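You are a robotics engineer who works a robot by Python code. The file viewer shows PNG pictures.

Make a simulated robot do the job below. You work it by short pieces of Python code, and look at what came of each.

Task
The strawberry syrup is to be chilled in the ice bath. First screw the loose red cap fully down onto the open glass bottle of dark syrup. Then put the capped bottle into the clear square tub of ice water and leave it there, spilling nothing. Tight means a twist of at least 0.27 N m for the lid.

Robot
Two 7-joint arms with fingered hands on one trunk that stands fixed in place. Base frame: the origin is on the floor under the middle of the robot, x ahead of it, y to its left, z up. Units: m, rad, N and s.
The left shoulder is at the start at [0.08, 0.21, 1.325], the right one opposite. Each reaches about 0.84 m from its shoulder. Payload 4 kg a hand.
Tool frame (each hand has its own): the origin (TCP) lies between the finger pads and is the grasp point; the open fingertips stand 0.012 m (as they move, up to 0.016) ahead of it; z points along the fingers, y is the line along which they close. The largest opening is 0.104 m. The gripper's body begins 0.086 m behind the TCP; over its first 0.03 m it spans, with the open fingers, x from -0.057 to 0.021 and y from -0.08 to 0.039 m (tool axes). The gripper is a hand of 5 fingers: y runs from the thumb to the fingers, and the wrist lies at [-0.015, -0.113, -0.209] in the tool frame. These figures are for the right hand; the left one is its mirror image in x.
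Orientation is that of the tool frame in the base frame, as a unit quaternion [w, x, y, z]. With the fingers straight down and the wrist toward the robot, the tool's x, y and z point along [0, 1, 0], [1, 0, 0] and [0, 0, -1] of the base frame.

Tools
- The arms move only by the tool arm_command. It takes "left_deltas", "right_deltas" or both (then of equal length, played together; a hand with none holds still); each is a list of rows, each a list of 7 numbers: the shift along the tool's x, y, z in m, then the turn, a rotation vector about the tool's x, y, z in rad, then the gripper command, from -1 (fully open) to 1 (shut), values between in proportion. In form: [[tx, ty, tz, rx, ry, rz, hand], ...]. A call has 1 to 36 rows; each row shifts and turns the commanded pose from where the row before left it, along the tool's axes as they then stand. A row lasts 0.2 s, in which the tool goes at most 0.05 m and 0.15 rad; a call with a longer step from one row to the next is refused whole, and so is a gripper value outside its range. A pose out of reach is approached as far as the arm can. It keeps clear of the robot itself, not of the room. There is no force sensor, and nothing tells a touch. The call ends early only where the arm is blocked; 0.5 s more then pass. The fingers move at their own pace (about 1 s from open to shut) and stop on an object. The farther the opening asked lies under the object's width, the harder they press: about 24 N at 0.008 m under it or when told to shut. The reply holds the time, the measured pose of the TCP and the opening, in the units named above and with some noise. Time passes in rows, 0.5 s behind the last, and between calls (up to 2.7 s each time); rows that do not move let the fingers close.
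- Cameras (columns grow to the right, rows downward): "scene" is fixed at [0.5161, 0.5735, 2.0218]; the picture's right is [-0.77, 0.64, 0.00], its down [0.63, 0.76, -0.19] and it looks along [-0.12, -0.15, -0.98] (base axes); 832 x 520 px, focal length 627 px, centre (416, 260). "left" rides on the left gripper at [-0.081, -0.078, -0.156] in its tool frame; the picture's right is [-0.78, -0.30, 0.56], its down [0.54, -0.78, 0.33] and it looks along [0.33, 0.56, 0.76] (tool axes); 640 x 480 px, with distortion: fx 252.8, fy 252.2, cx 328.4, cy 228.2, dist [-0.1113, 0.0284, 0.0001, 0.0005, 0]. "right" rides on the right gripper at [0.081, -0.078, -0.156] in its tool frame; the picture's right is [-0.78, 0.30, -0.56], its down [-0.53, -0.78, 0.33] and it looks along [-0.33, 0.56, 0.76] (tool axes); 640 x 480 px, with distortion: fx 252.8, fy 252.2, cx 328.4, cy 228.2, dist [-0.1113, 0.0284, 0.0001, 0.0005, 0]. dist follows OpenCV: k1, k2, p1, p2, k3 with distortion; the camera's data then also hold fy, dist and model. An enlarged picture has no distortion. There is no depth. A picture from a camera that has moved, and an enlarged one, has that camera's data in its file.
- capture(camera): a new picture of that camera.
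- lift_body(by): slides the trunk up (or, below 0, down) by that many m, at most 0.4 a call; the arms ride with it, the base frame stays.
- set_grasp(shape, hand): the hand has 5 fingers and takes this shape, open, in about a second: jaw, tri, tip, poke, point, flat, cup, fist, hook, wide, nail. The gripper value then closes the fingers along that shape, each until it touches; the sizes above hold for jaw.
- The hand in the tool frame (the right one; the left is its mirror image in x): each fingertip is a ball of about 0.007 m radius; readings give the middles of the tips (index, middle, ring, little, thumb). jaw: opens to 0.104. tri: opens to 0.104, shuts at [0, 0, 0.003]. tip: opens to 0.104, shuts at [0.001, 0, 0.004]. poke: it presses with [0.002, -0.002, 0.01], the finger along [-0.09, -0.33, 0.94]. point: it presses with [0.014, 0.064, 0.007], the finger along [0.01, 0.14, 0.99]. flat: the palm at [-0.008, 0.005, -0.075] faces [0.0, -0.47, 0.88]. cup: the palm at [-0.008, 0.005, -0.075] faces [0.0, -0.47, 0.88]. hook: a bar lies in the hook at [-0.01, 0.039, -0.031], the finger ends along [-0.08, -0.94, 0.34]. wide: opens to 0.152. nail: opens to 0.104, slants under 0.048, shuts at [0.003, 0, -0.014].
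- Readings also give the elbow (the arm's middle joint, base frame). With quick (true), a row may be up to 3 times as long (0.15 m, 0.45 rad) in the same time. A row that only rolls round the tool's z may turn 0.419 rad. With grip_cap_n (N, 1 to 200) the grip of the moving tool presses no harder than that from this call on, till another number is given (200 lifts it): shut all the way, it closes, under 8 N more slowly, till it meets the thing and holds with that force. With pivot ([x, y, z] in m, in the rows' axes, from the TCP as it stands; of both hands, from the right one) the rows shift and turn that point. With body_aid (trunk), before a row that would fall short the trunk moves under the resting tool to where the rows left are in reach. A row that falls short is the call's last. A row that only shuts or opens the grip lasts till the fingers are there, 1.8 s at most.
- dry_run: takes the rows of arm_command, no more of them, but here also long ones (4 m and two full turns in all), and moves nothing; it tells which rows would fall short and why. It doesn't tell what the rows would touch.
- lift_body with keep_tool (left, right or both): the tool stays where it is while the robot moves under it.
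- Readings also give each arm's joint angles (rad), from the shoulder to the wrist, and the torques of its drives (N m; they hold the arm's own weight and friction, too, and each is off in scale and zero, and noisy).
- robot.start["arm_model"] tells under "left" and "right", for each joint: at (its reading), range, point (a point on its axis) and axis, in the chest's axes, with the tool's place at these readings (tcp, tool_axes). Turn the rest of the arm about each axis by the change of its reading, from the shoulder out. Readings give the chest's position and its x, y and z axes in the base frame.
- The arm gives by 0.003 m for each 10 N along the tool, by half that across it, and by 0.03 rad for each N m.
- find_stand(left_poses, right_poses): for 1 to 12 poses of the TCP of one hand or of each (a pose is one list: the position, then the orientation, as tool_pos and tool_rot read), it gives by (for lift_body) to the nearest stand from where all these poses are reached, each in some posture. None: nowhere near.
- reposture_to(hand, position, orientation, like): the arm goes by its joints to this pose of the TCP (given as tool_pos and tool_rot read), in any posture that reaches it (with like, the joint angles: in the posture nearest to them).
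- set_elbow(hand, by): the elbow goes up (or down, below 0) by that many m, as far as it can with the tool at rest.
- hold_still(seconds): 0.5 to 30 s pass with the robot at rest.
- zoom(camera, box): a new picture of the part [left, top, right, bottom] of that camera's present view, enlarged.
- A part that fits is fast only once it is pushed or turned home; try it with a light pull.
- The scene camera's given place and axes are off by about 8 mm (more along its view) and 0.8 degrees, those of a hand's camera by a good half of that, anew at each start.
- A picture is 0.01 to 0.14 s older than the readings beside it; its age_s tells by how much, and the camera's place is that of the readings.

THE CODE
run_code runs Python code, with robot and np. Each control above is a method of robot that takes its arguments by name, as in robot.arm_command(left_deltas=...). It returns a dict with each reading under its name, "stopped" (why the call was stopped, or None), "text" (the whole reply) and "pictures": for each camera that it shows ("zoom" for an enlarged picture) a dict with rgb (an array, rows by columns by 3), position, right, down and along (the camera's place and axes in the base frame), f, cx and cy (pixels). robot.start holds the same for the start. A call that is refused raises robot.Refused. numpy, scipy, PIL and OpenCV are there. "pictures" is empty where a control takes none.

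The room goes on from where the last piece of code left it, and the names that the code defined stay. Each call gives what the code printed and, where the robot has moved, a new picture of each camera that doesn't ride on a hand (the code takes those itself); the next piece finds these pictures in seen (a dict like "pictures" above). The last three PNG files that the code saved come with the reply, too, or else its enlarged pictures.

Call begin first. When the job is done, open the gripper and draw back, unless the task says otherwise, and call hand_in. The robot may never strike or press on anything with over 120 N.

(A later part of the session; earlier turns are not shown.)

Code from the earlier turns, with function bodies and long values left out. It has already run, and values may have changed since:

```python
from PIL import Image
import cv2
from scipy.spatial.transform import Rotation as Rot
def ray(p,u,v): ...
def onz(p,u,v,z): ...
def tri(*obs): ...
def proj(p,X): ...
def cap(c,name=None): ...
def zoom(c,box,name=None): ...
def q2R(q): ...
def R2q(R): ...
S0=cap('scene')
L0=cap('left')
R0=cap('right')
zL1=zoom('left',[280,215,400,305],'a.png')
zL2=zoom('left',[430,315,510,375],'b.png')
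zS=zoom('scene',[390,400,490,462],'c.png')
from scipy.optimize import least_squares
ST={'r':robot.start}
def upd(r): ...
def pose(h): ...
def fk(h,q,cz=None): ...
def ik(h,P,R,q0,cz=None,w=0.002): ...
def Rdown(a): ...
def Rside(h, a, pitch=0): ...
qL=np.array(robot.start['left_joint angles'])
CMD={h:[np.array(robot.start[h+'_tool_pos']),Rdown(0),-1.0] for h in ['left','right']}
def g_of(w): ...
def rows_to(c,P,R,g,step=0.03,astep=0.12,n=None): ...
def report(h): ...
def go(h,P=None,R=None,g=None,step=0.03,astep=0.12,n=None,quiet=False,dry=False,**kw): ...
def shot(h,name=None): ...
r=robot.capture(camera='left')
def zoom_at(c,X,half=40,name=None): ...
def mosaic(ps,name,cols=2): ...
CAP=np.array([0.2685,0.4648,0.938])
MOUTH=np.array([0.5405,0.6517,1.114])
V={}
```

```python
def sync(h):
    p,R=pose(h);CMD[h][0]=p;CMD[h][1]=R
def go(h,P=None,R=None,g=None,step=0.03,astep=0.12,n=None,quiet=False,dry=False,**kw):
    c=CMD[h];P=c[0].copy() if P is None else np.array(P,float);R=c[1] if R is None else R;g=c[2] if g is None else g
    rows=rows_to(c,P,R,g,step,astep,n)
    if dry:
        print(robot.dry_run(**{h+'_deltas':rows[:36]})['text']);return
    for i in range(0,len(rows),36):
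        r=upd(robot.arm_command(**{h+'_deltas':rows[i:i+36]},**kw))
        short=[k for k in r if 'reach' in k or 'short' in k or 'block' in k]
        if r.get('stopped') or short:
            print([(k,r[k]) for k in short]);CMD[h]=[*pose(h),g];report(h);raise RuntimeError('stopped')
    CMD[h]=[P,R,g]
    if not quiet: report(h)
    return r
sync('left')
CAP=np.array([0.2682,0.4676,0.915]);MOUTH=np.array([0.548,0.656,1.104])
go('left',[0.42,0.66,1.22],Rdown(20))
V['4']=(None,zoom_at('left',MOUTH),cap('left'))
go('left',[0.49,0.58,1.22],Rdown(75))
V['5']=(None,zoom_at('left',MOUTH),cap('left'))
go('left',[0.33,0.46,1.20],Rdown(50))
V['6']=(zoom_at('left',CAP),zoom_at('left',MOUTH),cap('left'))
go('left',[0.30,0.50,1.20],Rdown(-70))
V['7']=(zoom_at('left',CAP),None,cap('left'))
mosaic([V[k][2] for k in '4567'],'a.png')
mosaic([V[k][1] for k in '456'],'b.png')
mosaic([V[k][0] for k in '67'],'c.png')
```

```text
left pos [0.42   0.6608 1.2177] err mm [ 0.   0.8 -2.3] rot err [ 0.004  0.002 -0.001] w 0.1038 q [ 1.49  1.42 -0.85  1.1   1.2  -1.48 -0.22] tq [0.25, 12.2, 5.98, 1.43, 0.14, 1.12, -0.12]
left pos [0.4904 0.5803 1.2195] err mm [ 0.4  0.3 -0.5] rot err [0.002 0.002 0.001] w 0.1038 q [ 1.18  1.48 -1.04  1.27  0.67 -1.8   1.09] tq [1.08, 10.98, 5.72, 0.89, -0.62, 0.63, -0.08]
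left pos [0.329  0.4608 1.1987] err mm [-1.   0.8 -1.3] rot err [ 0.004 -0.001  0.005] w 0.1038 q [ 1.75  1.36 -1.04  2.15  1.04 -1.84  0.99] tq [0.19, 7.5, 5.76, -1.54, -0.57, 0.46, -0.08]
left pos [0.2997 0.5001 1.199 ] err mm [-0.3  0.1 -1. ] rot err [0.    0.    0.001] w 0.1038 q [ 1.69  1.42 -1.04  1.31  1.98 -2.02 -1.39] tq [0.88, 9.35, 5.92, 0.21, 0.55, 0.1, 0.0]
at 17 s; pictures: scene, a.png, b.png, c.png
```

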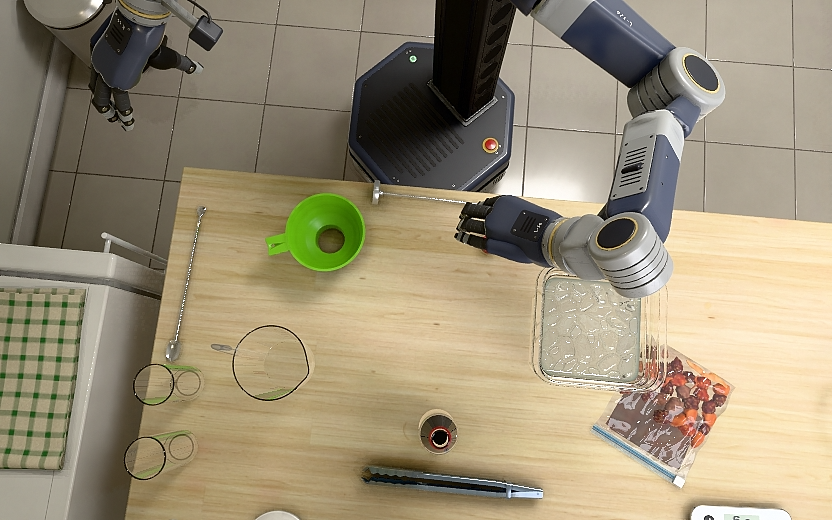

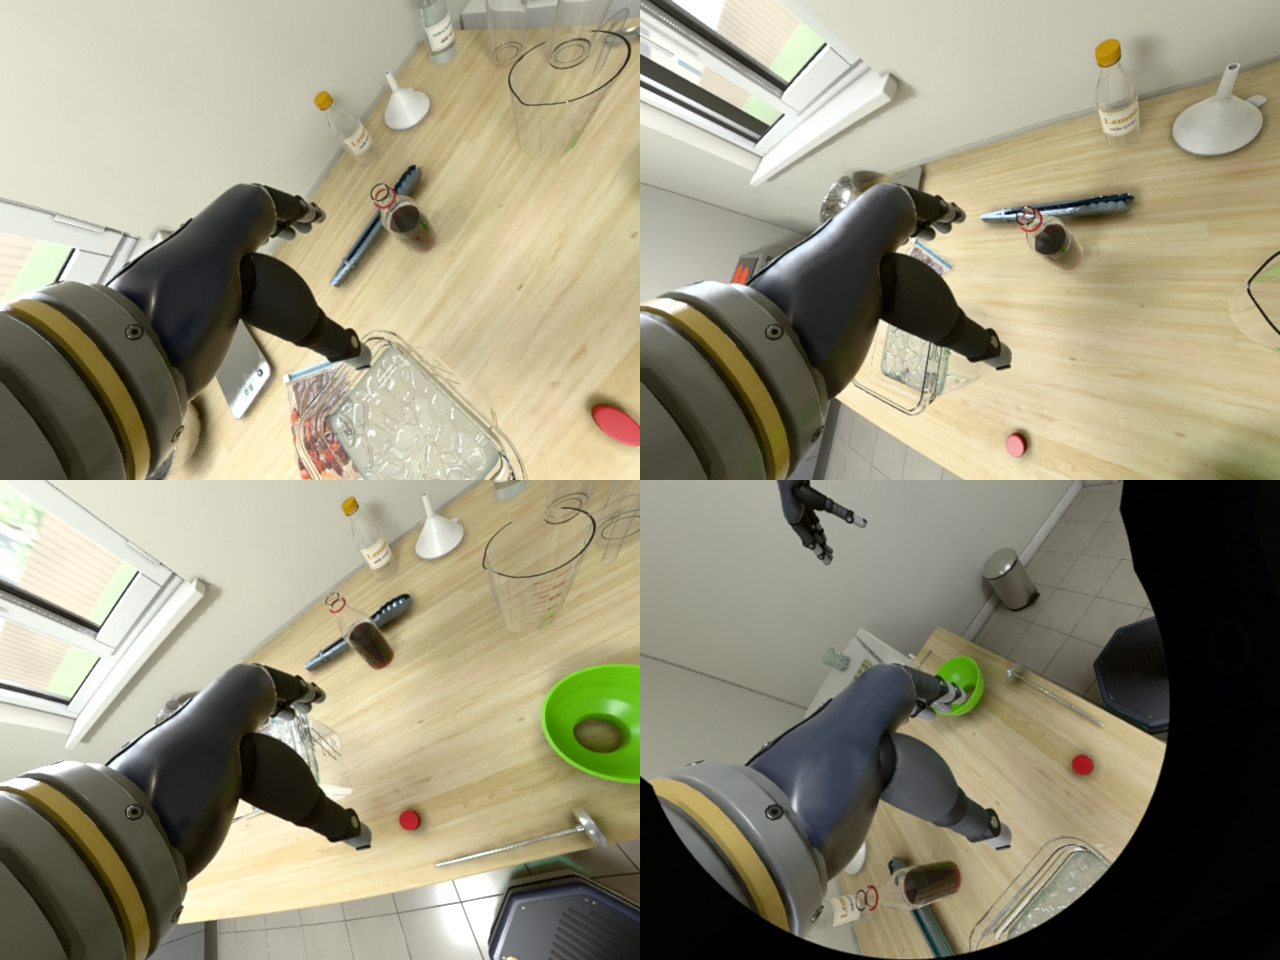

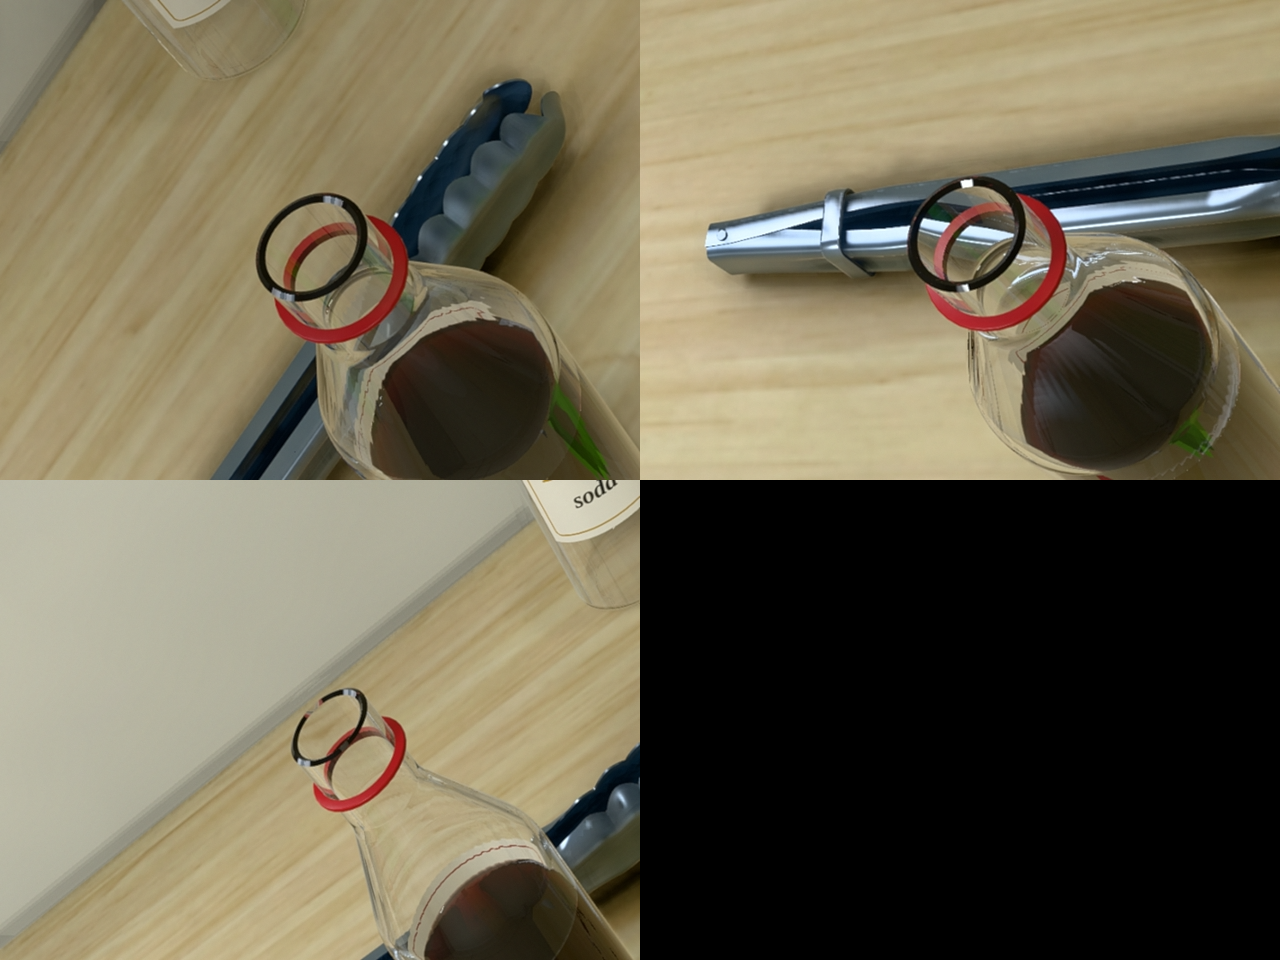

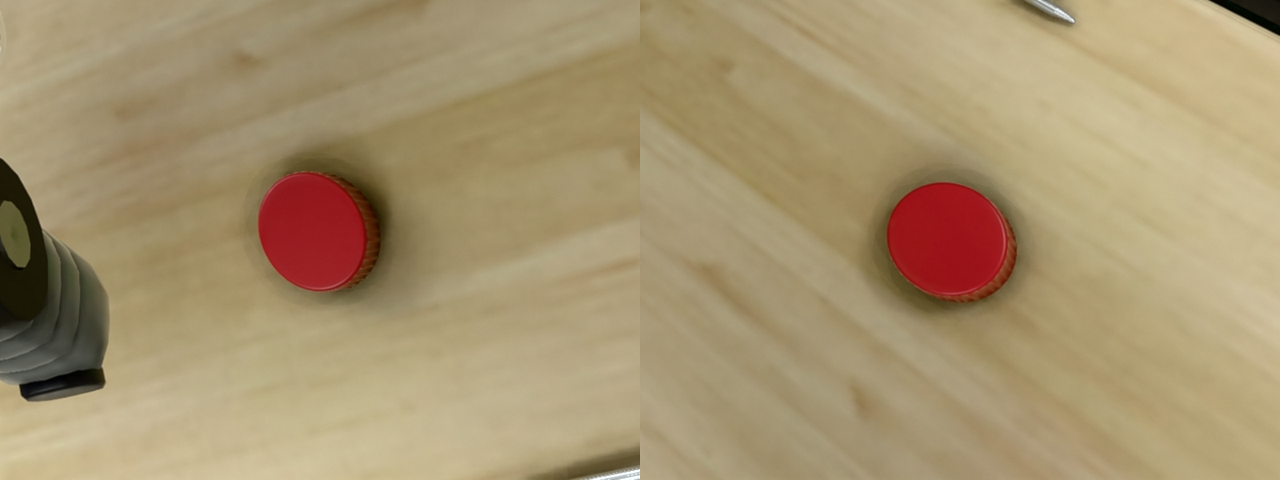

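```python
def camdist(h,q):
    p,R,pts,_=fk(h,q);c=p+R@np.array([-0.081 if h=='left' else 0.081,-0.078,-0.156])
    a,b=pts[3],pts[5];t=np.clip((c-a)@(b-a)/((b-a)@(b-a)),0,1);return np.linalg.norm(c-a-t*(b-a))
print('cam-forearm now',camdist('left',np.array(ST['r']['left_joint angles'])),'start',camdist('left',qL))
go('left',[0.33,0.50,1.22],Rdown(10))
print('cam-forearm now',camdist('left',np.array(ST['r']['left_joint angles'])))
def corr(p,x):
    Rc=np.c_[p['right'],p['down'],p['along']];U,_,Vt=np.linalg.svd(Rc);Rc=U@Vt
    R2=Rc@Rot.from_rotvec(x[3:6]).as_matrix();q=dict(p)
    q['position']=np.array(p['position'])+Rc@x[:3];q['right'],q['down'],q['along']=R2.T;return q
OBS=[('mouth','left',zL1,158,215,1.5),('mouth','left',V['2'][1],320.5,225,1.5),('mouth','left',V['3'][1],301.5,264,1.5),('mouth','left',V['4'][1],311.5,247.5,1.5),('mouth','left',V['5'][1],326,234,1.5),('mouth','left',V['6'][1],330,247.5,1.5),('mouth','scene',zS,420,329,1.5),
('cap','left',zL2,312,243,1.5),('cap','left',V['1'][0],300.5,241,1.5),('cap','left',V['2'][0],310,203.5,1.5),('cap','left',V['6'][0],312.5,231.5,1.5),('cap','left',V['7'][0],307.5,239,1.5),('cap','scene',V['S'][0],456,255,1.5),('cap','left',V['5'][2],375.5,445,1),
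('tip','left',V['1'][0],607,310,2),('tip','left',V['7'][0],435,22,2),('tip','left',L0,513,355,1),('tip','left',V['6'][2],436,386,1),('tip','scene',S0,485,205,1),
('knot','left',zL2,117,172,4),('knot','left',V['1'][0],116,190,4),('knot','left',V['3'][0],305,275,4),('knot','left',V['6'][0],245,60,4),('knot','left',V['7'][0],221,400,4),
('rivet','left',V['5'][1],82,234,2),('corner','scene',S0,184,167,1),('corner','left',L0,573,111,1),('corner','left',V['1'][2],610,58,1),('corner','right',R0,272,300,1),
('ycap','left',V['1'][2],262,170,1.5),('ycap','left',V['2'][2],395,63,1.5),('ycap','left',V['3'][2],275,170,1.5),('ycap','left',V['4'][2],323,100,1.5),('ycap','left',V['5'][2],468,53,1.5),('ycap','left',V['6'][2],349,27,1.5),
('spoon','scene',S0,203,209,1.5),('spoon','left',L0,531,128,1.5),('spoon','left',V['1'][2],557,83,1.5),('spoon','right',R0,239,271,1.5)]
OBS=[o for o in OBS if o[0]!='rivet']
CAL={c:np.zeros(6) for c in ['left','right','scene']}
def bundle(OBS,show=True):
    names=sorted(set(o[0] for o in OBS));cams=['left','right','scene']
    X0=[tri(*[(o[2],o[3],o[4]) for o in OBS if o[0]==n])[0] for n in names]
    def f(x):
        res=[]
        for n,c,p,u,v,s in OBS:
            i=cams.index(c);j=names.index(n)
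            sig=np.hypot(s,p['f']*(0.0015 if c!='scene' else 0))
            res+=list((proj(corr(p,x[6*i:6*i+6]),x[18+3*j:21+3*j])-[u,v])/sig)
        pri=np.r_[[.003]*3,[.006]*3,[.003]*3,[.006]*3,.006,.006,.012,[.01]*3]
        return np.r_[res,x[:18]/pri]
    s=least_squares(f,np.r_[np.zeros(18),np.ravel(X0)],x_scale=0.01,loss='soft_l1')
    sd=np.sqrt(np.diag(np.linalg.inv(s.jac.T@s.jac)))
    for i,c in enumerate(cams): CAL[c]=s.x[6*i:6*i+6];print(c,CAL[c],sd[6*i:6*i+6])
    PT={n:s.x[18+3*j:21+3*j] for j,n in enumerate(names)}
    for j,n in enumerate(names): print(n,PT[n],sd[18+3*j:21+3*j])
    if show: print([(o[0],o[1][0],*np.round(s.fun[2*k:2*k+2],1).tolist()) for k,o in enumerate(OBS)])
    return PT
PT=bundle(OBS)
```

```text
cam-forearm now 0.028473085997390058 start 0.11261390567379607
left pos [0.3301 0.4997 1.2188] err mm [ 0.1 -0.3 -1.2] rot err [-0.004  0.001  0.001] w 0.1038 q [ 1.79  1.23 -0.81  1.85  1.36 -1.72  0.01] tq [1.69, 8.48, 5.55, -0.01, -0.09, 1.04, -0.05]
cam-forearm now 0.11515067057760127
left [ 0.0007 -0.0004  0.0001  0.0003 -0.0006 -0.0003] [0.0019 0.0015 0.0023 0.0023 0.0023 0.0025]
right [-0.0005 -0.0023  0.0003  0.0052 -0.0009  0.0013] [0.0026 0.0034 0.003  0.0065 0.0049 0.0061]
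scene [-0.0002  0.0016 -0.0053 -0.0073 -0.0095 -0.0001] [0.004  0.0056 0.0042 0.0051 0.0037 0.0033]
cap [0.2687 0.4674 0.9096] [0.0006 0.0006 0.0036]
corner [ 0.6145 -0.0148  0.8961] [0.0026 0.0039 0.0066]
knot [0.3032 0.5095 0.8982] [0.0008 0.0008 0.0038]
mouth [0.5517 0.6575 1.0992] [0.0008 0.0006 0.0032]
spoon [0.6333 0.0753 0.902 ] [0.0034 0.0038 0.0078]
tip [0.2237 0.4055 0.8941] [0.0008 0.001  0.0047]
ycap [0.805  0.7522 1.0927] [0.0046 0.0035 0.0049]
[('mouth', 'l', 0.3, 0.6), ('mouth', 'l', 0.1, 2.0), ('mouth', 'l', -1.0, -0.2), ('mouth', 'l', -0.1, -0.3), ('mouth', 'l', 1.0, 0.2), ('mouth', 'l', -0.8, -0.4), ('mouth', 's', 0.0, -0.0), ('cap', 'l', 0.1, 0.4), ('cap', 'l', -0.4, -0.4), ('cap', 'l', -1.1, 1.0), ('cap', 'l', 0.7, -1.1), ('cap', 'l', 0.2, -0.5), ('cap', 's', -0.0, 0.0), ('cap', 'l', 0.7, 0.1), ('tip', 'l', 0.2, -0.7), ('tip', 'l', 0.4, -0.2), ('tip', 'l', -0.3, 0.9), ('tip', 'l', -0.0, -0.5), ('tip', 's', 0.3, 0.2), ('knot', 'l', -0.2, 0.7), ('knot', 'l', 0.4, 0.5), ('knot', 'l', -0.2, -0.8), ('knot', 'l', 0.1, -0.2), ('knot', 'l', 0.0, -0.0), ('corner', 's', -0.1, 0.3), ('corner', 'l', -0.2, 0.3), ('corner', 'l', 0.7, -0.0), ('corner', 'r', -0.2, -0.4), ('ycap', 'l', 0.1, 0.2), ('ycap', 'l', 0.3, 0.8), ('ycap', 'l', -0.5, -0.3), ('ycap', 'l', -0.1, 0.3), ('ycap', 'l', -0.1, -0.0), ('ycap', 'l', 0.3, -0.9), ('spoon', 's', -0.3, -0.7), ('spoon', 'l', -0.3, 0.6), ('spoon', 'l', -0.1, 0.0), ('spoon', 'r', 0.0, -0.2)]
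at 20 s; pictures: scene
```

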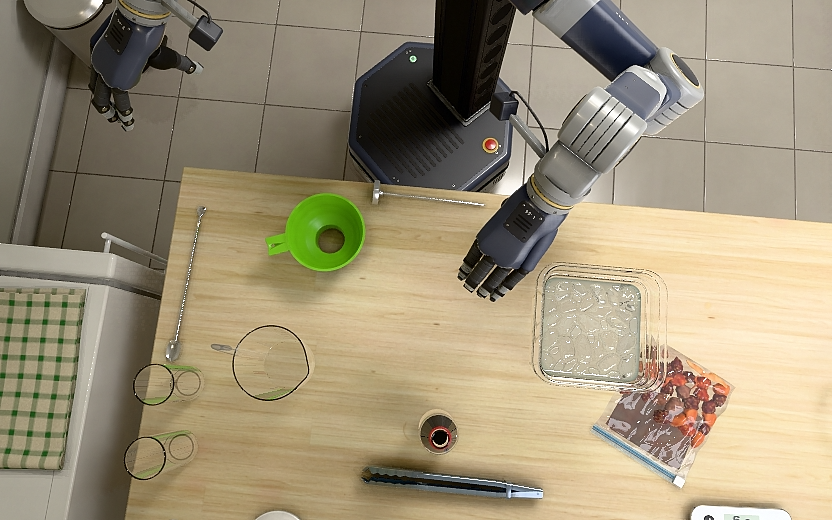

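```python
def C(p,c): return corr(p,CAL[c])
zt=0.897
obs=[(C(S0,'scene'),[(555,262.5),(645,268),(666.5,290),(665,372),(640,393),(555,387),(532,365),(535.5,285)]),
(C(V['2'][2],'left'),[(374,312),(411,415),(395,442),(315,461),(287,440),(272,355)]),
(C(V['3'][2],'left'),[(470,303),(580,313),(424,340),(417,400)]),
(C(V['1'][2],'left'),[(350,309),(415,339),(424,385),(397,460)])]
def f(x):
    res=[];c,s=np.cos(x[3]),np.sin(x[3])
    for p,pts in obs:
        for u,v in pts:
            d=onz(p,u,v,x[2])[:2]-x[:2];res.append(max(abs(c*d[0]+s*d[1]),abs(-s*d[0]+c*d[1]))-x[4])
    return res
s=least_squares(f,[0.24,0.69,1.05,0.8,0.1],loss='soft_l1',f_scale=0.002);TUB=s.x;print(TUB,np.round(s.fun,3))
Sc=C(S0,'scene')
print('funnel',tri((Sc,325,232),(C(L0,'left'),493,205),(C(V['1'][2],'left'),521,162)))
F=tri((Sc,325,232),(C(L0,'left'),493,205),(C(V['1'][2],'left'),521,162))[0];print(np.linalg.norm(onz(Sc,286,232,F[2])-F))
print('jug spout',tri((C(V['4'][2],'left'),524,104),(C(V['6'][2],'left'),484,88),(C(V['5'][2],'left'),608,285)))
print('therm dial',tri((Sc,376,193),(C(V['6'][2],'left'),589,346),(C(V['1'][2],'left'),572,216)))
print('water corner',tri((C(V['2'][2],'left'),325,436),(Sc,638,288)),tri((C(V['2'][2],'left'),403,415),(Sc,548,279)))
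print('tongs',onz(Sc,362,475,zt+.01),onz(Sc,543,493,zt+.01))
def draw(p,pts,col=(255,0,255),im=None):
    im=p['rgb'].copy() if im is None else im
    for u,v in np.atleast_2d(proj(p,np.array(pts))): 
        if abs(u)<5000 and abs(v)<5000: cv2.circle(im,(int(round(u)),int(round(v))),1,col,-1)
    return im
def circ(c,r,n=40): return [[c[0]+r*np.cos(t),c[1]+r*np.sin(t),c[2]] for t in np.linspace(0,2*np.pi,n,endpoint=False)]
M=PT['mouth']
p=C(V['6'][1],'left');im=draw(p,circ(M,0.013)+circ(M-[0,0,.0165],0.016)+circ([M[0],M[1],1.03],0.031));
p2=C(zL1,'left');im2=draw(p2,circ(M,0.013)+circ([M[0],M[1],zt],0.031)+circ([M[0],M[1],1.03],0.031))
K=PT['cap'];p3=C(V['2'][0],'left');im3=draw(p3,circ(K,0.016)+circ(K-[0,0,.015],0.016))
p4=C(V['6'][0],'left');im4=draw(p4,circ(K,0.016)+circ(K-[0,0,.015],0.016))
mosaic([im,im2,im3,im4],'a.png')
```

```text
[0.2654 0.6843 1.0858 0.781  0.0949] [-0.004  0.     0.004  0.005 -0.004  0.     0.     0.003  0.004 -0.001 -0.003 -0.003  0.002 -0.    -0.001  0.    -0.004 -0.002  0.002  0.001  0.001 -0.001]
funnel (array([0.488 , 0.2742, 0.9678]), [0.0014126278628971093, 0.0018300654210073653, 0.002127234413395173])
0.0668739887325932
jug spout (array([0.6511, 0.457 , 1.0415]), [0.0012457492391439481, 0.001124741515406324, 0.00020004509022839402])
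therm dial (array([0.3688, 0.2622, 0.9192]), [0.0015947411643839624, 0.0003789373756711363, 0.0012644558786126447])
water corner (array([0.1589, 0.6854, 1.0266]), [0.0007418938941081615, 0.0007418938941081725]) (array([0.2681, 0.5818, 1.061 ]), [0.001753827497279525, 0.0017538274972796932])
tongs [0.6998 0.6345 0.907 ] [0.4811 0.8523 0.907 ]
at 20 s; pictures: a.png
```

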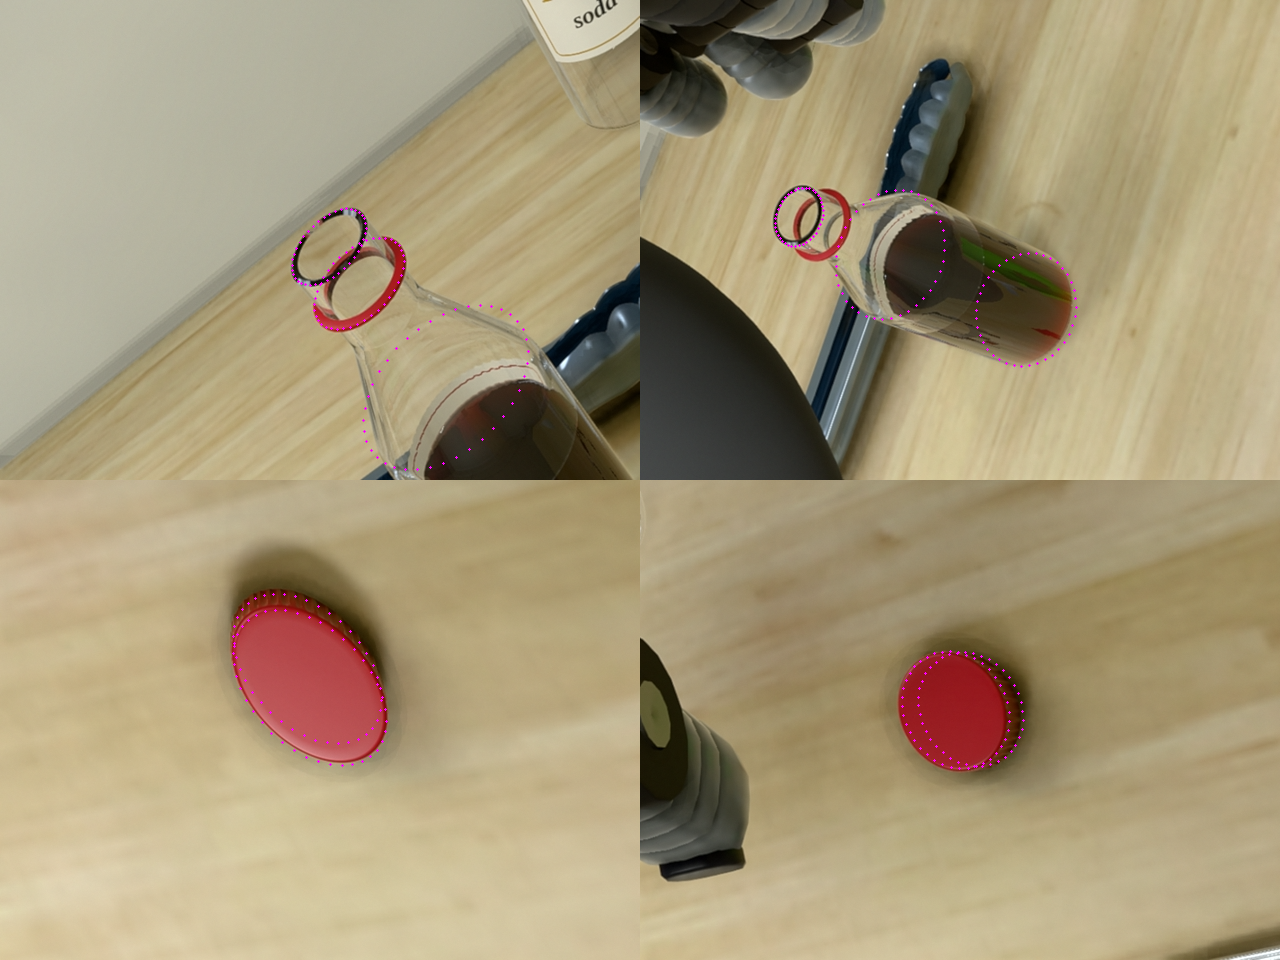

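```python
r=upd(robot.set_grasp(shape='tri',hand='left'));print(r['left_fingertips'],r['left_grip_width'])
ims=[]
for w in [0.07,0.05,0.04,0.032,0.024]:
    r=go('left',g=g_of(w),n=3,quiet=True);print(w,r['left_grip_width'],r['left_fingertips'])
    if w in (0.05,0.032): ims.append(zoom_at('left',pose('left')[0],90))
ims.append(cap('left'));ims.append(zoom_at('scene',pose('left')[0],70))
mosaic(ims,'a.png')
report('left')
```

```text
[[-0.0081, 0.0577, 0.0024], [0.0099, 0.0581, 0.0037], [0.0255, -0.0082, -0.0507], [0.0366, -0.0087, -0.0555], [0.0008, -0.0586, 0.0016]] 0.1022
0.07 0.0689 [[-0.0092, 0.0409, 0.0046], [0.0086, 0.042, 0.0041], [0.0246, -0.0078, -0.0548], [0.037, -0.0098, -0.062], [0.0004, -0.0426, 0.0027]]
0.05 0.0498 [[-0.009, 0.0323, 0.004], [0.0087, 0.0317, 0.0047], [0.0254, -0.0076, -0.0549], [0.0365, -0.0079, -0.0609], [0.0, -0.0329, 0.0026]]
0.04 0.0401 [[-0.0084, 0.0265, 0.0041], [0.009, 0.0267, 0.0036], [0.0254, -0.0076, -0.0549], [0.0359, -0.008, -0.0622], [-0.0003, -0.0272, 0.0029]]
0.032 0.0286 [[-0.0088, 0.0212, 0.0046], [0.0095, 0.023, 0.0034], [0.0254, -0.0076, -0.0549], [0.0371, -0.0085, -0.0615], [-0.0003, -0.0231, 0.0029]]
0.024 0.0242 [[-0.0092, 0.0189, 0.0036], [0.0083, 0.0193, 0.0038], [0.0254, -0.0076, -0.0549], [0.036, -0.0083, -0.0626], [0.0005, -0.0202, 0.0027]]
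left pos [0.3297 0.4998 1.2187] err mm [-0.3 -0.2 -1.3] rot err [-0.003  0.003 -0.003] w 0.0242 q [ 1.79  1.23 -0.81  1.85  1.36 -1.72  0.  ] tq [1.22, 7.97, 5.33, -0.24, -0.02, 1.03, -0.03]
at 27 s; pictures: scene, a.png
```

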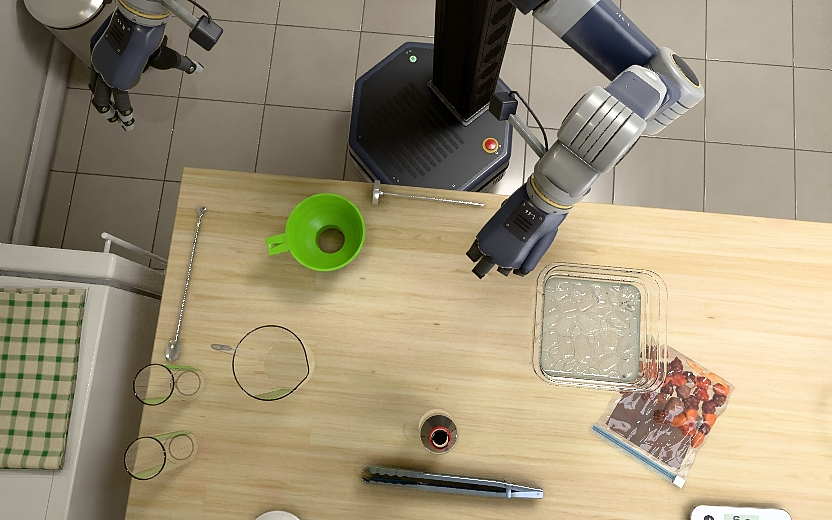

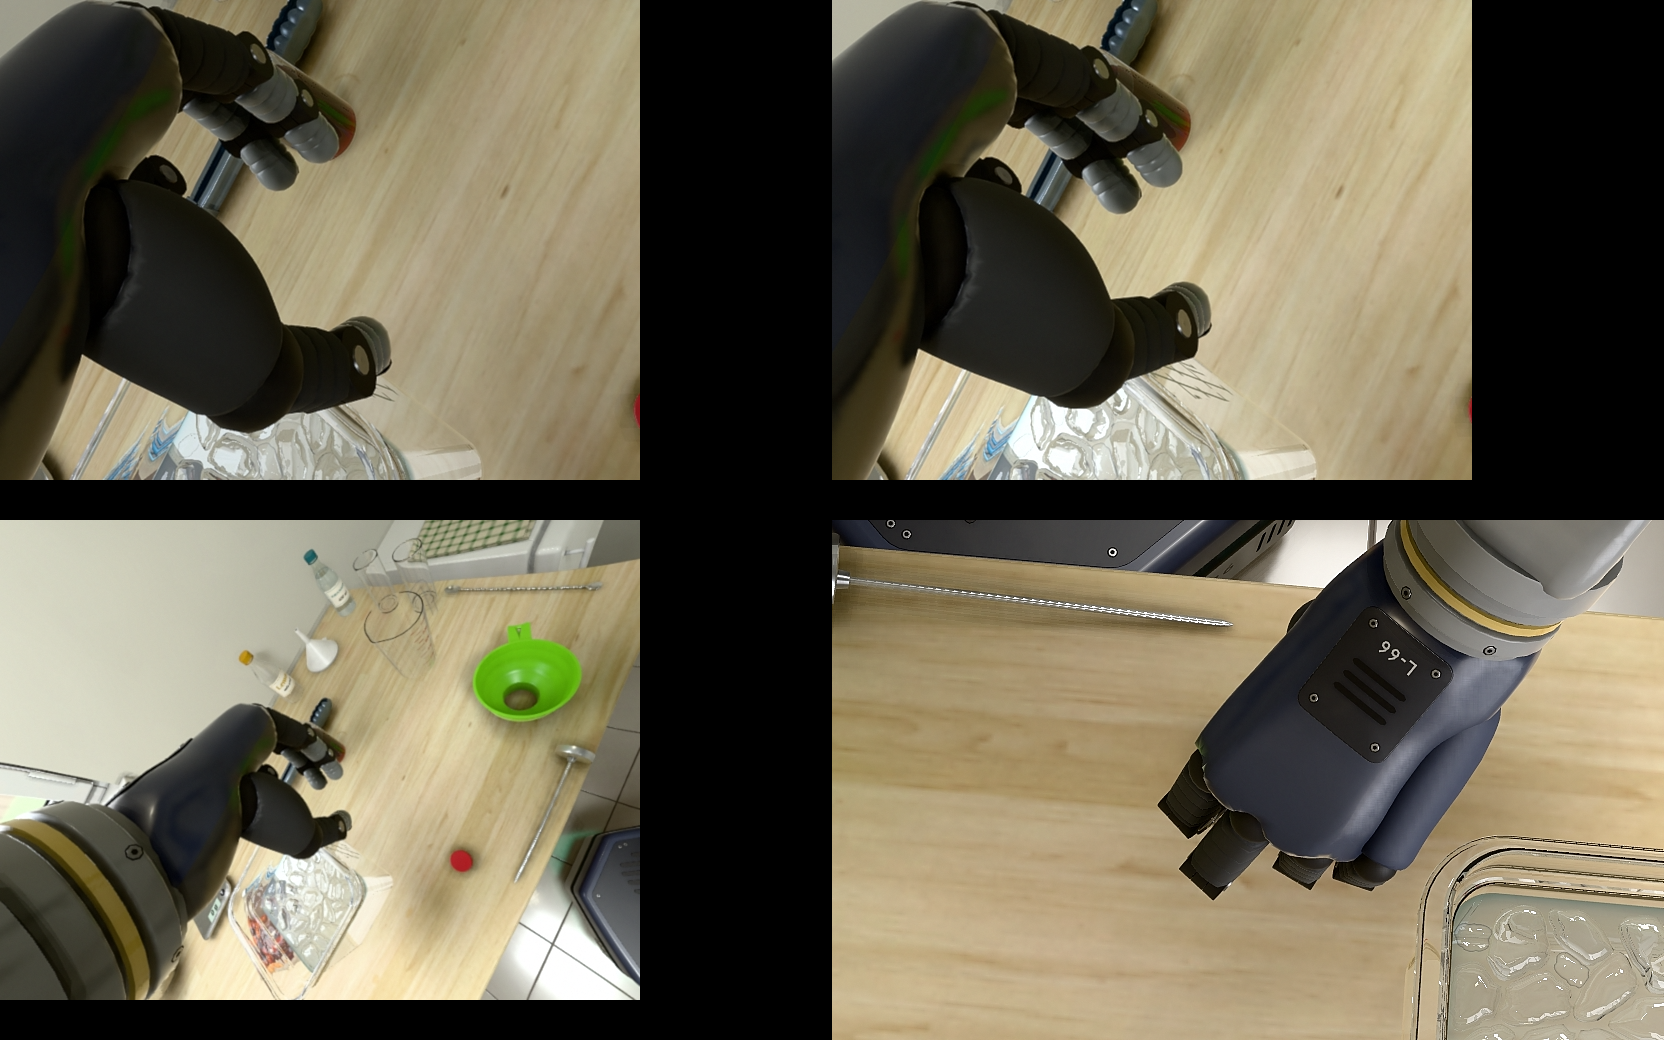

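```python
M=PT['mouth'].copy()
go('left',[M[0],M[1],1.18],Rdown(45),g=g_of(0.06))
go('left',[M[0],M[1],1.125],step=0.02)
z=zoom_at('left',M,60);p=C(z,'left')
P,R=pose('left');tips=[P+R@np.array(t) for t in ST['r']['left_fingertips']]
im=draw(p,circ(M,0.013)+circ(M-[0,0,.0165],0.016)+tips)
mosaic([im,cap('left')],'a.png');V['8']=(None,z)
```

```text
left pos [0.5533 0.6588 1.178 ] err mm [ 1.6  1.3 -2. ] rot err [-0.004  0.002  0.001] w 0.0583 q [ 1.11  1.47 -0.97  0.78  0.84 -1.29  0.34] tq [1.5, 13.18, 4.96, 2.62, -0.38, 1.07, -0.02]
left pos [0.5525 0.6585 1.1235] err mm [ 0.8  1.  -1.5] rot err [-0.001  0.003  0.004] w 0.0583 q [ 1.13  1.37 -1.02  0.82  0.81 -1.2   0.37] tq [0.53, 13.03, 5.17, 2.81, -0.3, 0.97, 0.05]
at 31 s; pictures: scene, a.png
```

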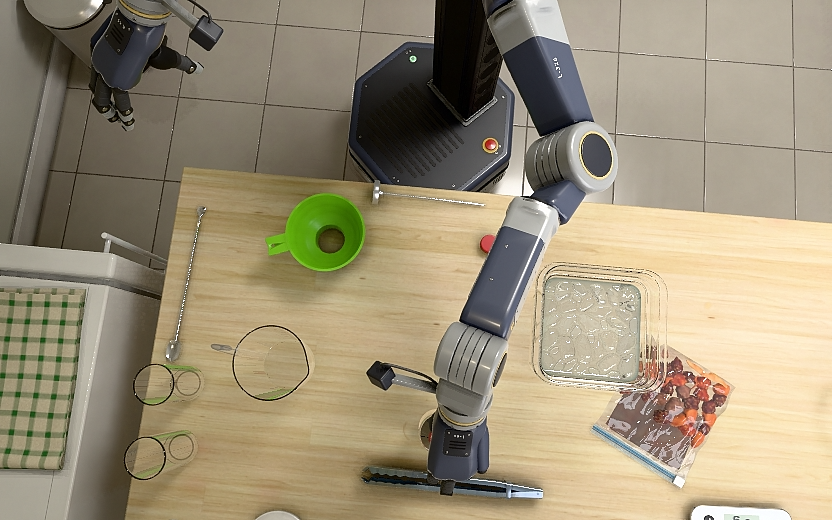

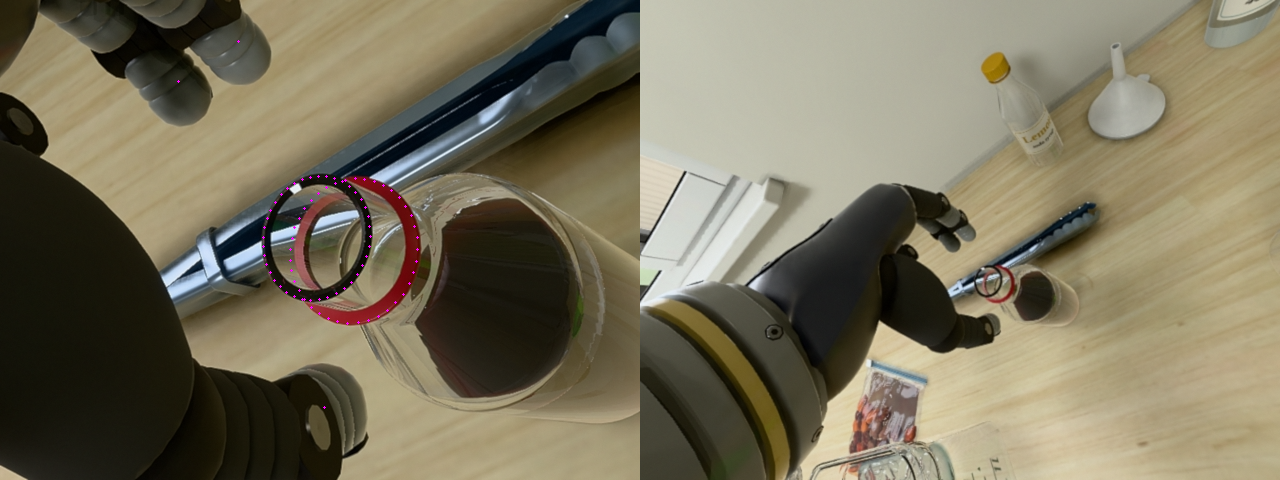

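```python
G=np.array([M[0]-0.0014,M[1]-0.0014,1.081])
go('left',G,step=0.012)
z1=zoom_at('left',M,60)
go('left',g=g_of(0.040),n=2,quiet=True)
r=go('left',g=1.0,n=5,grip_cap_n=6);print(r['left_fingertips'])
r=go('left',g=1.0,n=3,grip_cap_n=200);print(r['left_fingertips'])
z2=zoom_at('left',M,60)
mosaic([draw(C(z,'left'),circ(M,0.013)+circ(M-[0,0,.0165],0.016)) for z in (z1,z2)],'a.png')
```

```text
left pos [0.5512 0.6562 1.0811] err mm [0.9 0.1 0.1] rot err [-0.002  0.001  0.001] w 0.0583 q [ 1.14  1.28 -1.04  0.84  0.77 -1.14  0.39] tq [1.23, 12.11, 5.01, 2.8, -0.34, 1.03, 0.03]
left pos [0.5502 0.657  1.0802] err mm [-0.1  0.9 -0.8] rot err [-0.002  0.001  0.001] w 0.0212 q [ 1.14  1.28 -1.04  0.84  0.77 -1.14  0.39] tq [0.9, 12.42, 4.8, 2.6, -0.25, 0.84, -0.04]
[[-0.0095, 0.0169, 0.0049], [0.0091, 0.0154, 0.0039], [0.0251, -0.0048, -0.0634], [0.0368, -0.0072, -0.0687], [0.0, -0.0206, 0.0024]]
left pos [0.5503 0.6573 1.0802] err mm [ 0.   1.2 -0.8] rot err [0.    0.    0.006] w 0.0169 q [ 1.14  1.28 -1.04  0.84  0.76 -1.14  0.39] tq [0.48, 12.78, 5.16, 2.93, -0.15, 0.62, -0.07]
[[-0.0094, 0.0168, 0.0042], [0.0094, 0.0144, 0.0045], [0.0252, -0.003, -0.0649], [0.0363, -0.0048, -0.0704], [0.0, -0.0181, 0.0033]]
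at 37 s; pictures: scene, a.png
```

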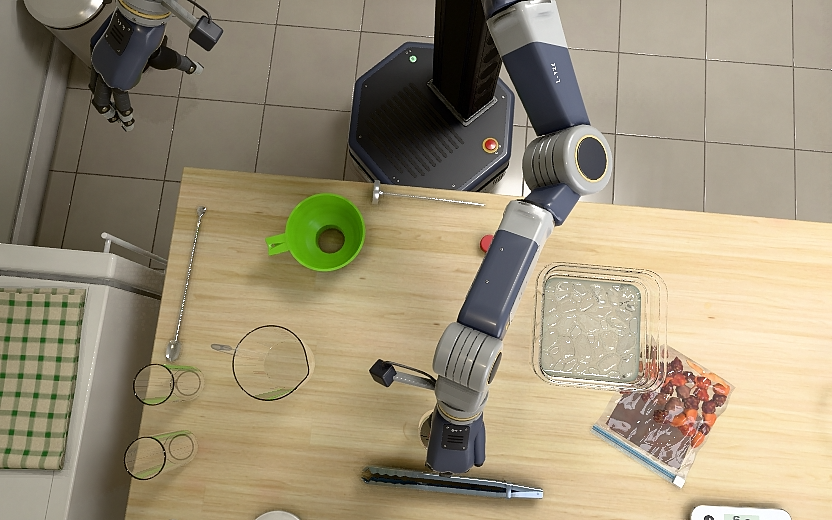

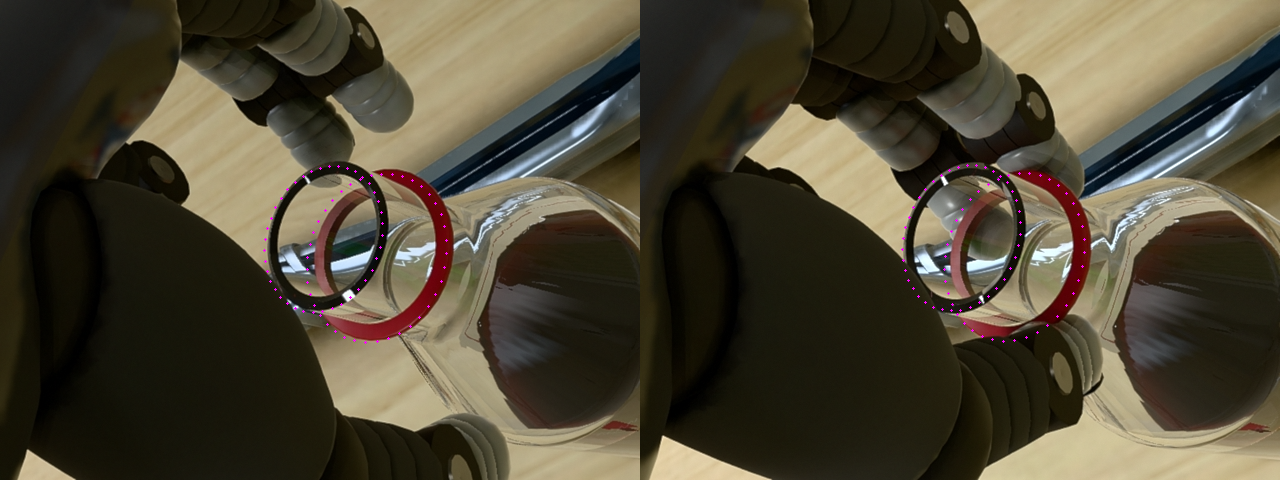

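```python
r=go('left',G+[0,0,0.014],step=0.004);print(r['left_fingertips'])
d=np.array([0,0,0.014])
z1=zoom_at('left',M+d,60)
z2=zoom_at('left',M-[0,0,0.1],70)
mosaic([draw(C(z,'left'),circ(M+d,0.013)+circ(M+d-[0,0,.0165],0.016)+circ([M[0],M[1],zt+0.014],0.031)) for z in (z1,z2)],'a.png')
```

```text
left pos [0.5512 0.656  1.0915] err mm [ 0.9 -0.1 -3.5] rot err [-0.002  0.001  0.004] w 0.0162 q [ 1.14  1.3  -1.03  0.85  0.77 -1.17  0.39] tq [0.41, 16.0, 6.38, 3.72, -0.42, 1.93, -0.04]
[[-0.0104, 0.0167, 0.004], [0.0077, 0.0136, 0.0031], [0.0244, -0.0043, -0.0662], [0.037, -0.0046, -0.0701], [-0.0008, -0.0174, 0.0018]]
at 38 s; pictures: scene, a.png
```

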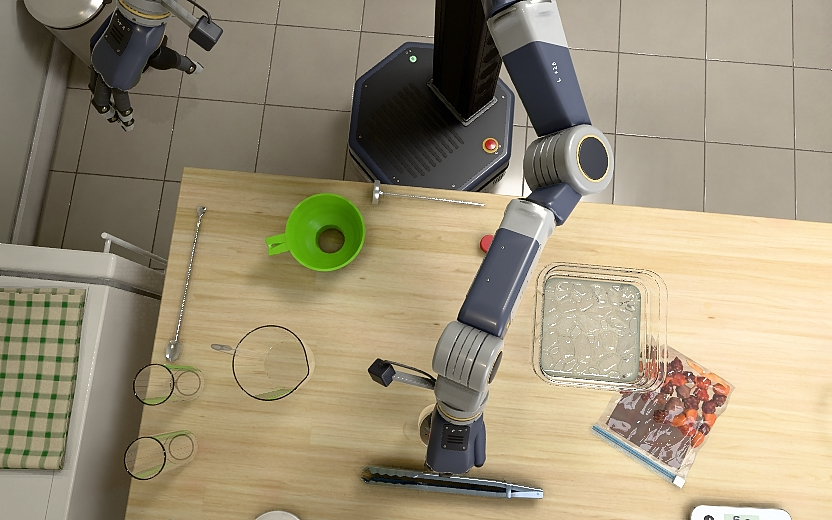

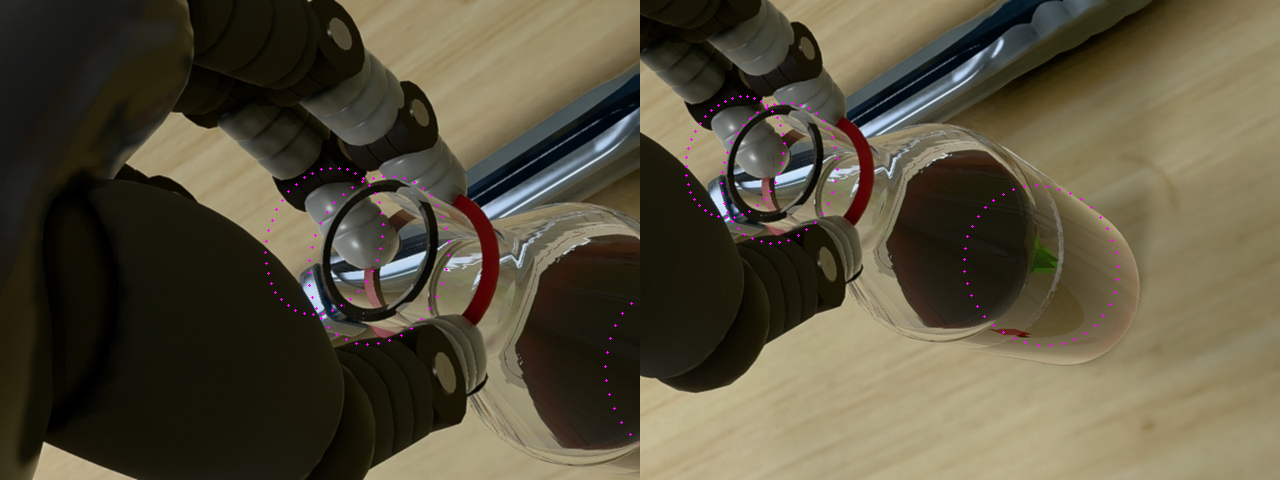

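```python
z1=zoom_at('left',M,60)
z2=zoom_at('left',M-[0,0,0.1],70)
ims=[draw(C(z,'left'),circ(M,0.013)+circ(M-[0,0,.0165],0.016)+circ([M[0],M[1],zt],0.031)) for z in (z1,z2)]
z3=zoom_at('right',M-[0,0,0.1],60)
mosaic(ims,'a.png')
cap('right','b.png')
```

```text
at 38 s; pictures: a.png, b.png
```

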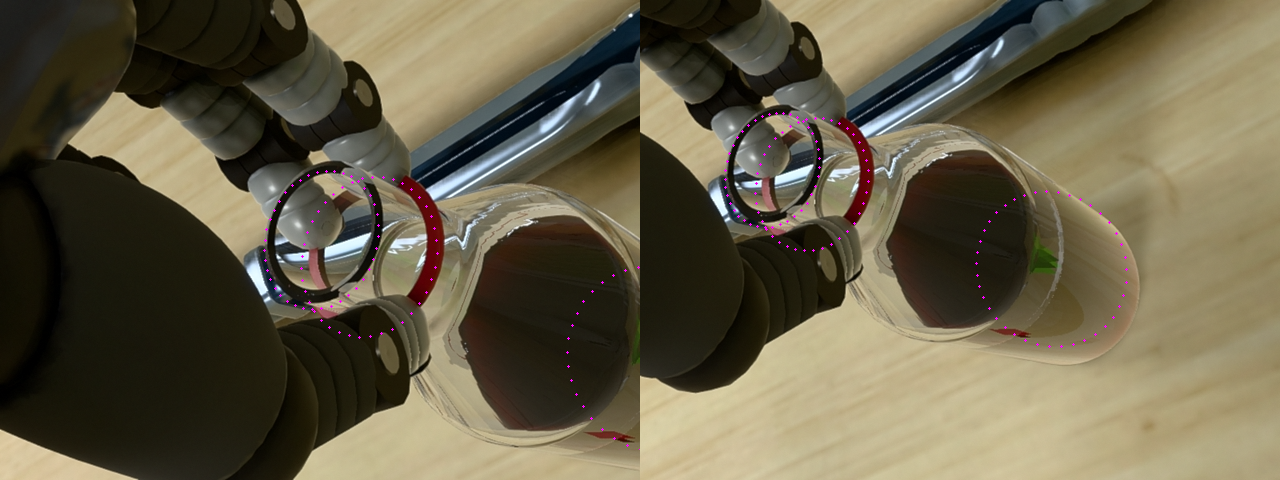

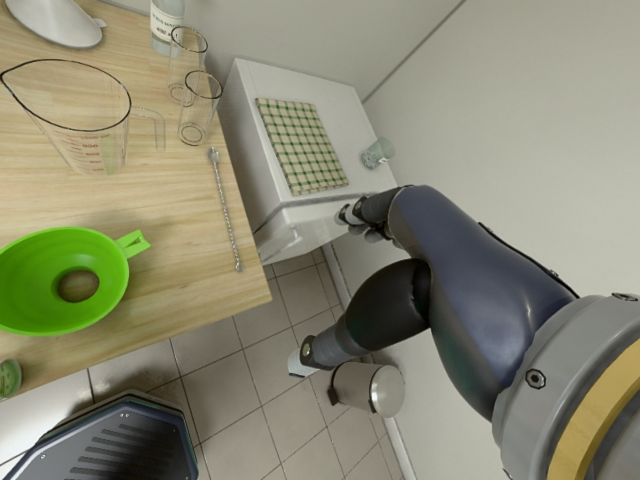

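```python
p=C(z2,'left');print('base shift',onz(p,412+12,269+17,zt)-onz(p,412,269,zt))
boxN=[290,215,450,335]
a=zoom('left',boxN)
r=go('left',G+[0,0,0.017],step=0.002);print(r['left_fingertips'])
b=zoom('left',boxN)
r=upd(robot.hold_still(seconds=2));report('left')
c=zoom('left',boxN)
mosaic([a,b,c],'a.png')
```

```text
base shift [-0.0047 -0.0065  0.    ]
left pos [0.5511 0.656  1.0942] err mm [ 0.8 -0.1 -3.8] rot err [0.    0.    0.001] w 0.0159 q [ 1.14  1.31 -1.02  0.85  0.77 -1.17  0.38] tq [1.35, 15.63, 5.91, 4.13, -0.46, 1.66, 0.05]
[[-0.0104, 0.0167, 0.004], [0.0089, 0.0156, 0.0038], [0.0244, -0.0043, -0.0662], [0.037, -0.0046, -0.0701], [-0.0008, -0.0174, 0.0018]]
left pos [0.551  0.656  1.0942] err mm [ 0.7 -0.1 -3.8] rot err [0.    0.    0.001] w 0.0162 q [ 1.14  1.31 -1.02  0.85  0.77 -1.17  0.38] tq [0.91, 15.74, 6.25, 3.66, -0.33, 1.7, 0.03]
at 41 s; pictures: scene, a.png
```

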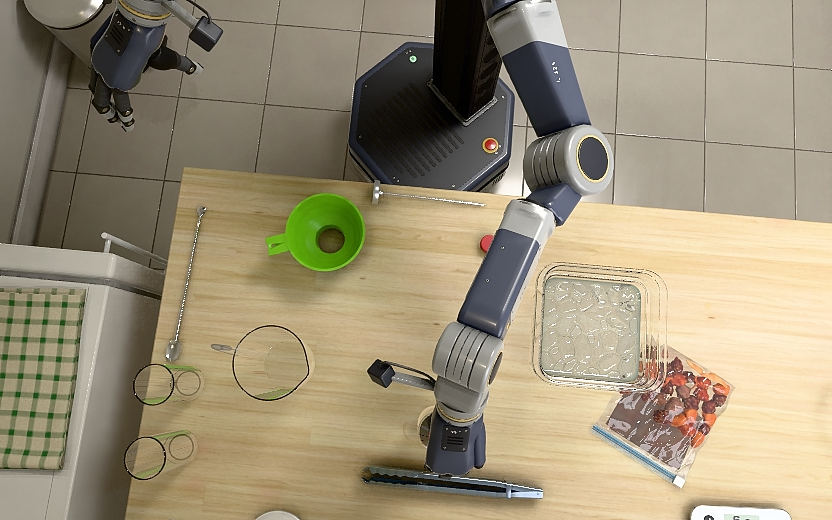

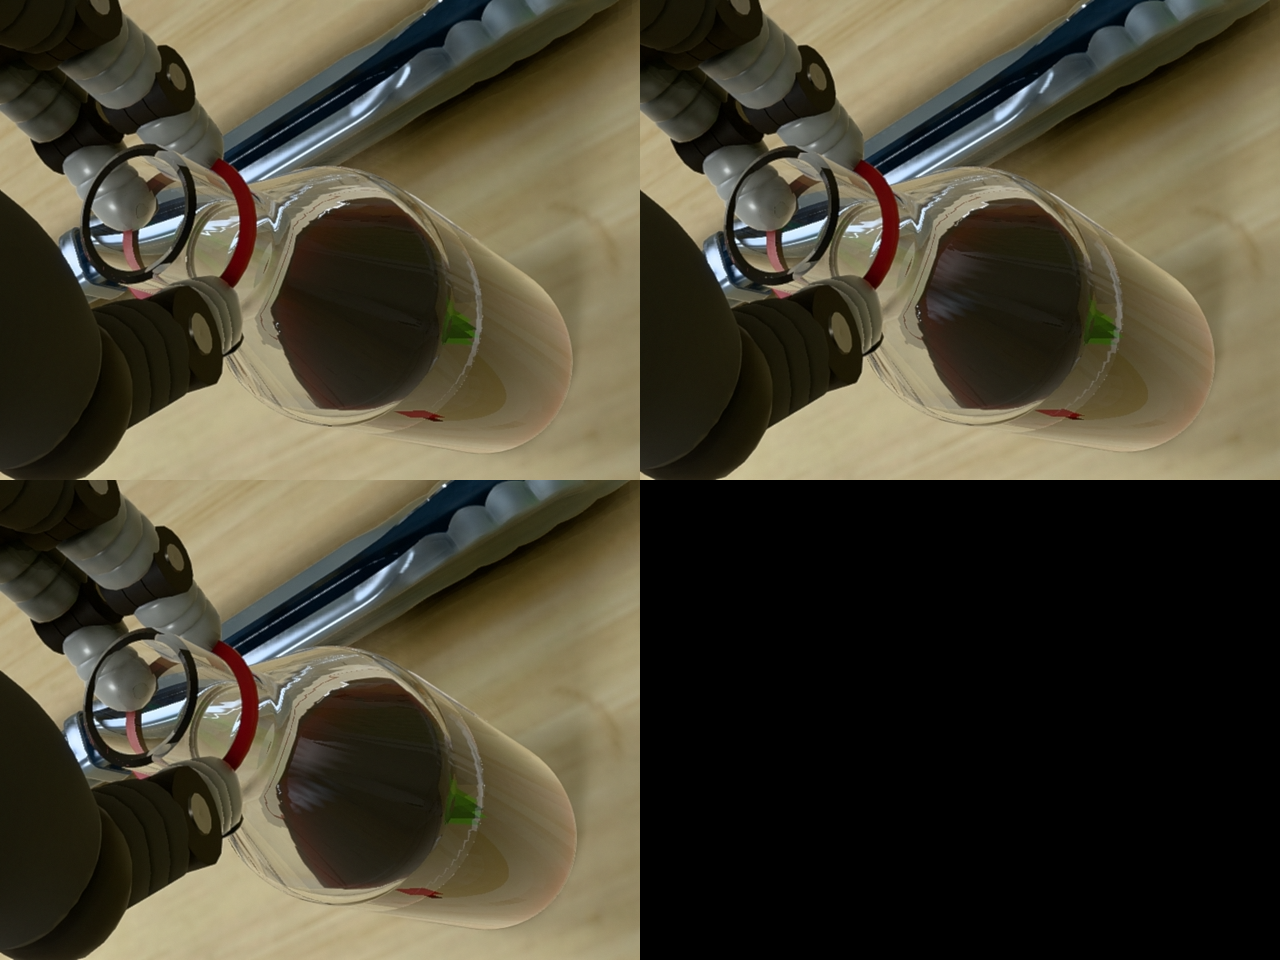

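```python
PB=np.array([0.385,0.44])
go('left',G+[0,0,0.022],step=0.003,quiet=True)
mid=np.r_[(G[:2]+PB)/2,G[2]+0.022]
r=go('left',mid,step=0.013);print(r['left_fingertips'])
d=zoom('left',boxN)
mosaic([c,d],'a.png')
```

```text
left pos [0.4668 0.5487 1.1006] err mm [-0.8  0.6 -2.4] rot err [-0.001 -0.002  0.004] w 0.0166 q [ 1.43  1.12 -1.13  1.57  0.67 -1.46  0.67] tq [0.15, 11.36, 7.88, 2.71, -0.69, 1.39, 0.04]
[[-0.0085, 0.0162, 0.0042], [0.0088, 0.0155, 0.0027], [0.0244, -0.0043, -0.0662], [0.037, -0.0046, -0.0701], [-0.0008, -0.0174, 0.0018]]
at 44 s; pictures: scene, a.png
```

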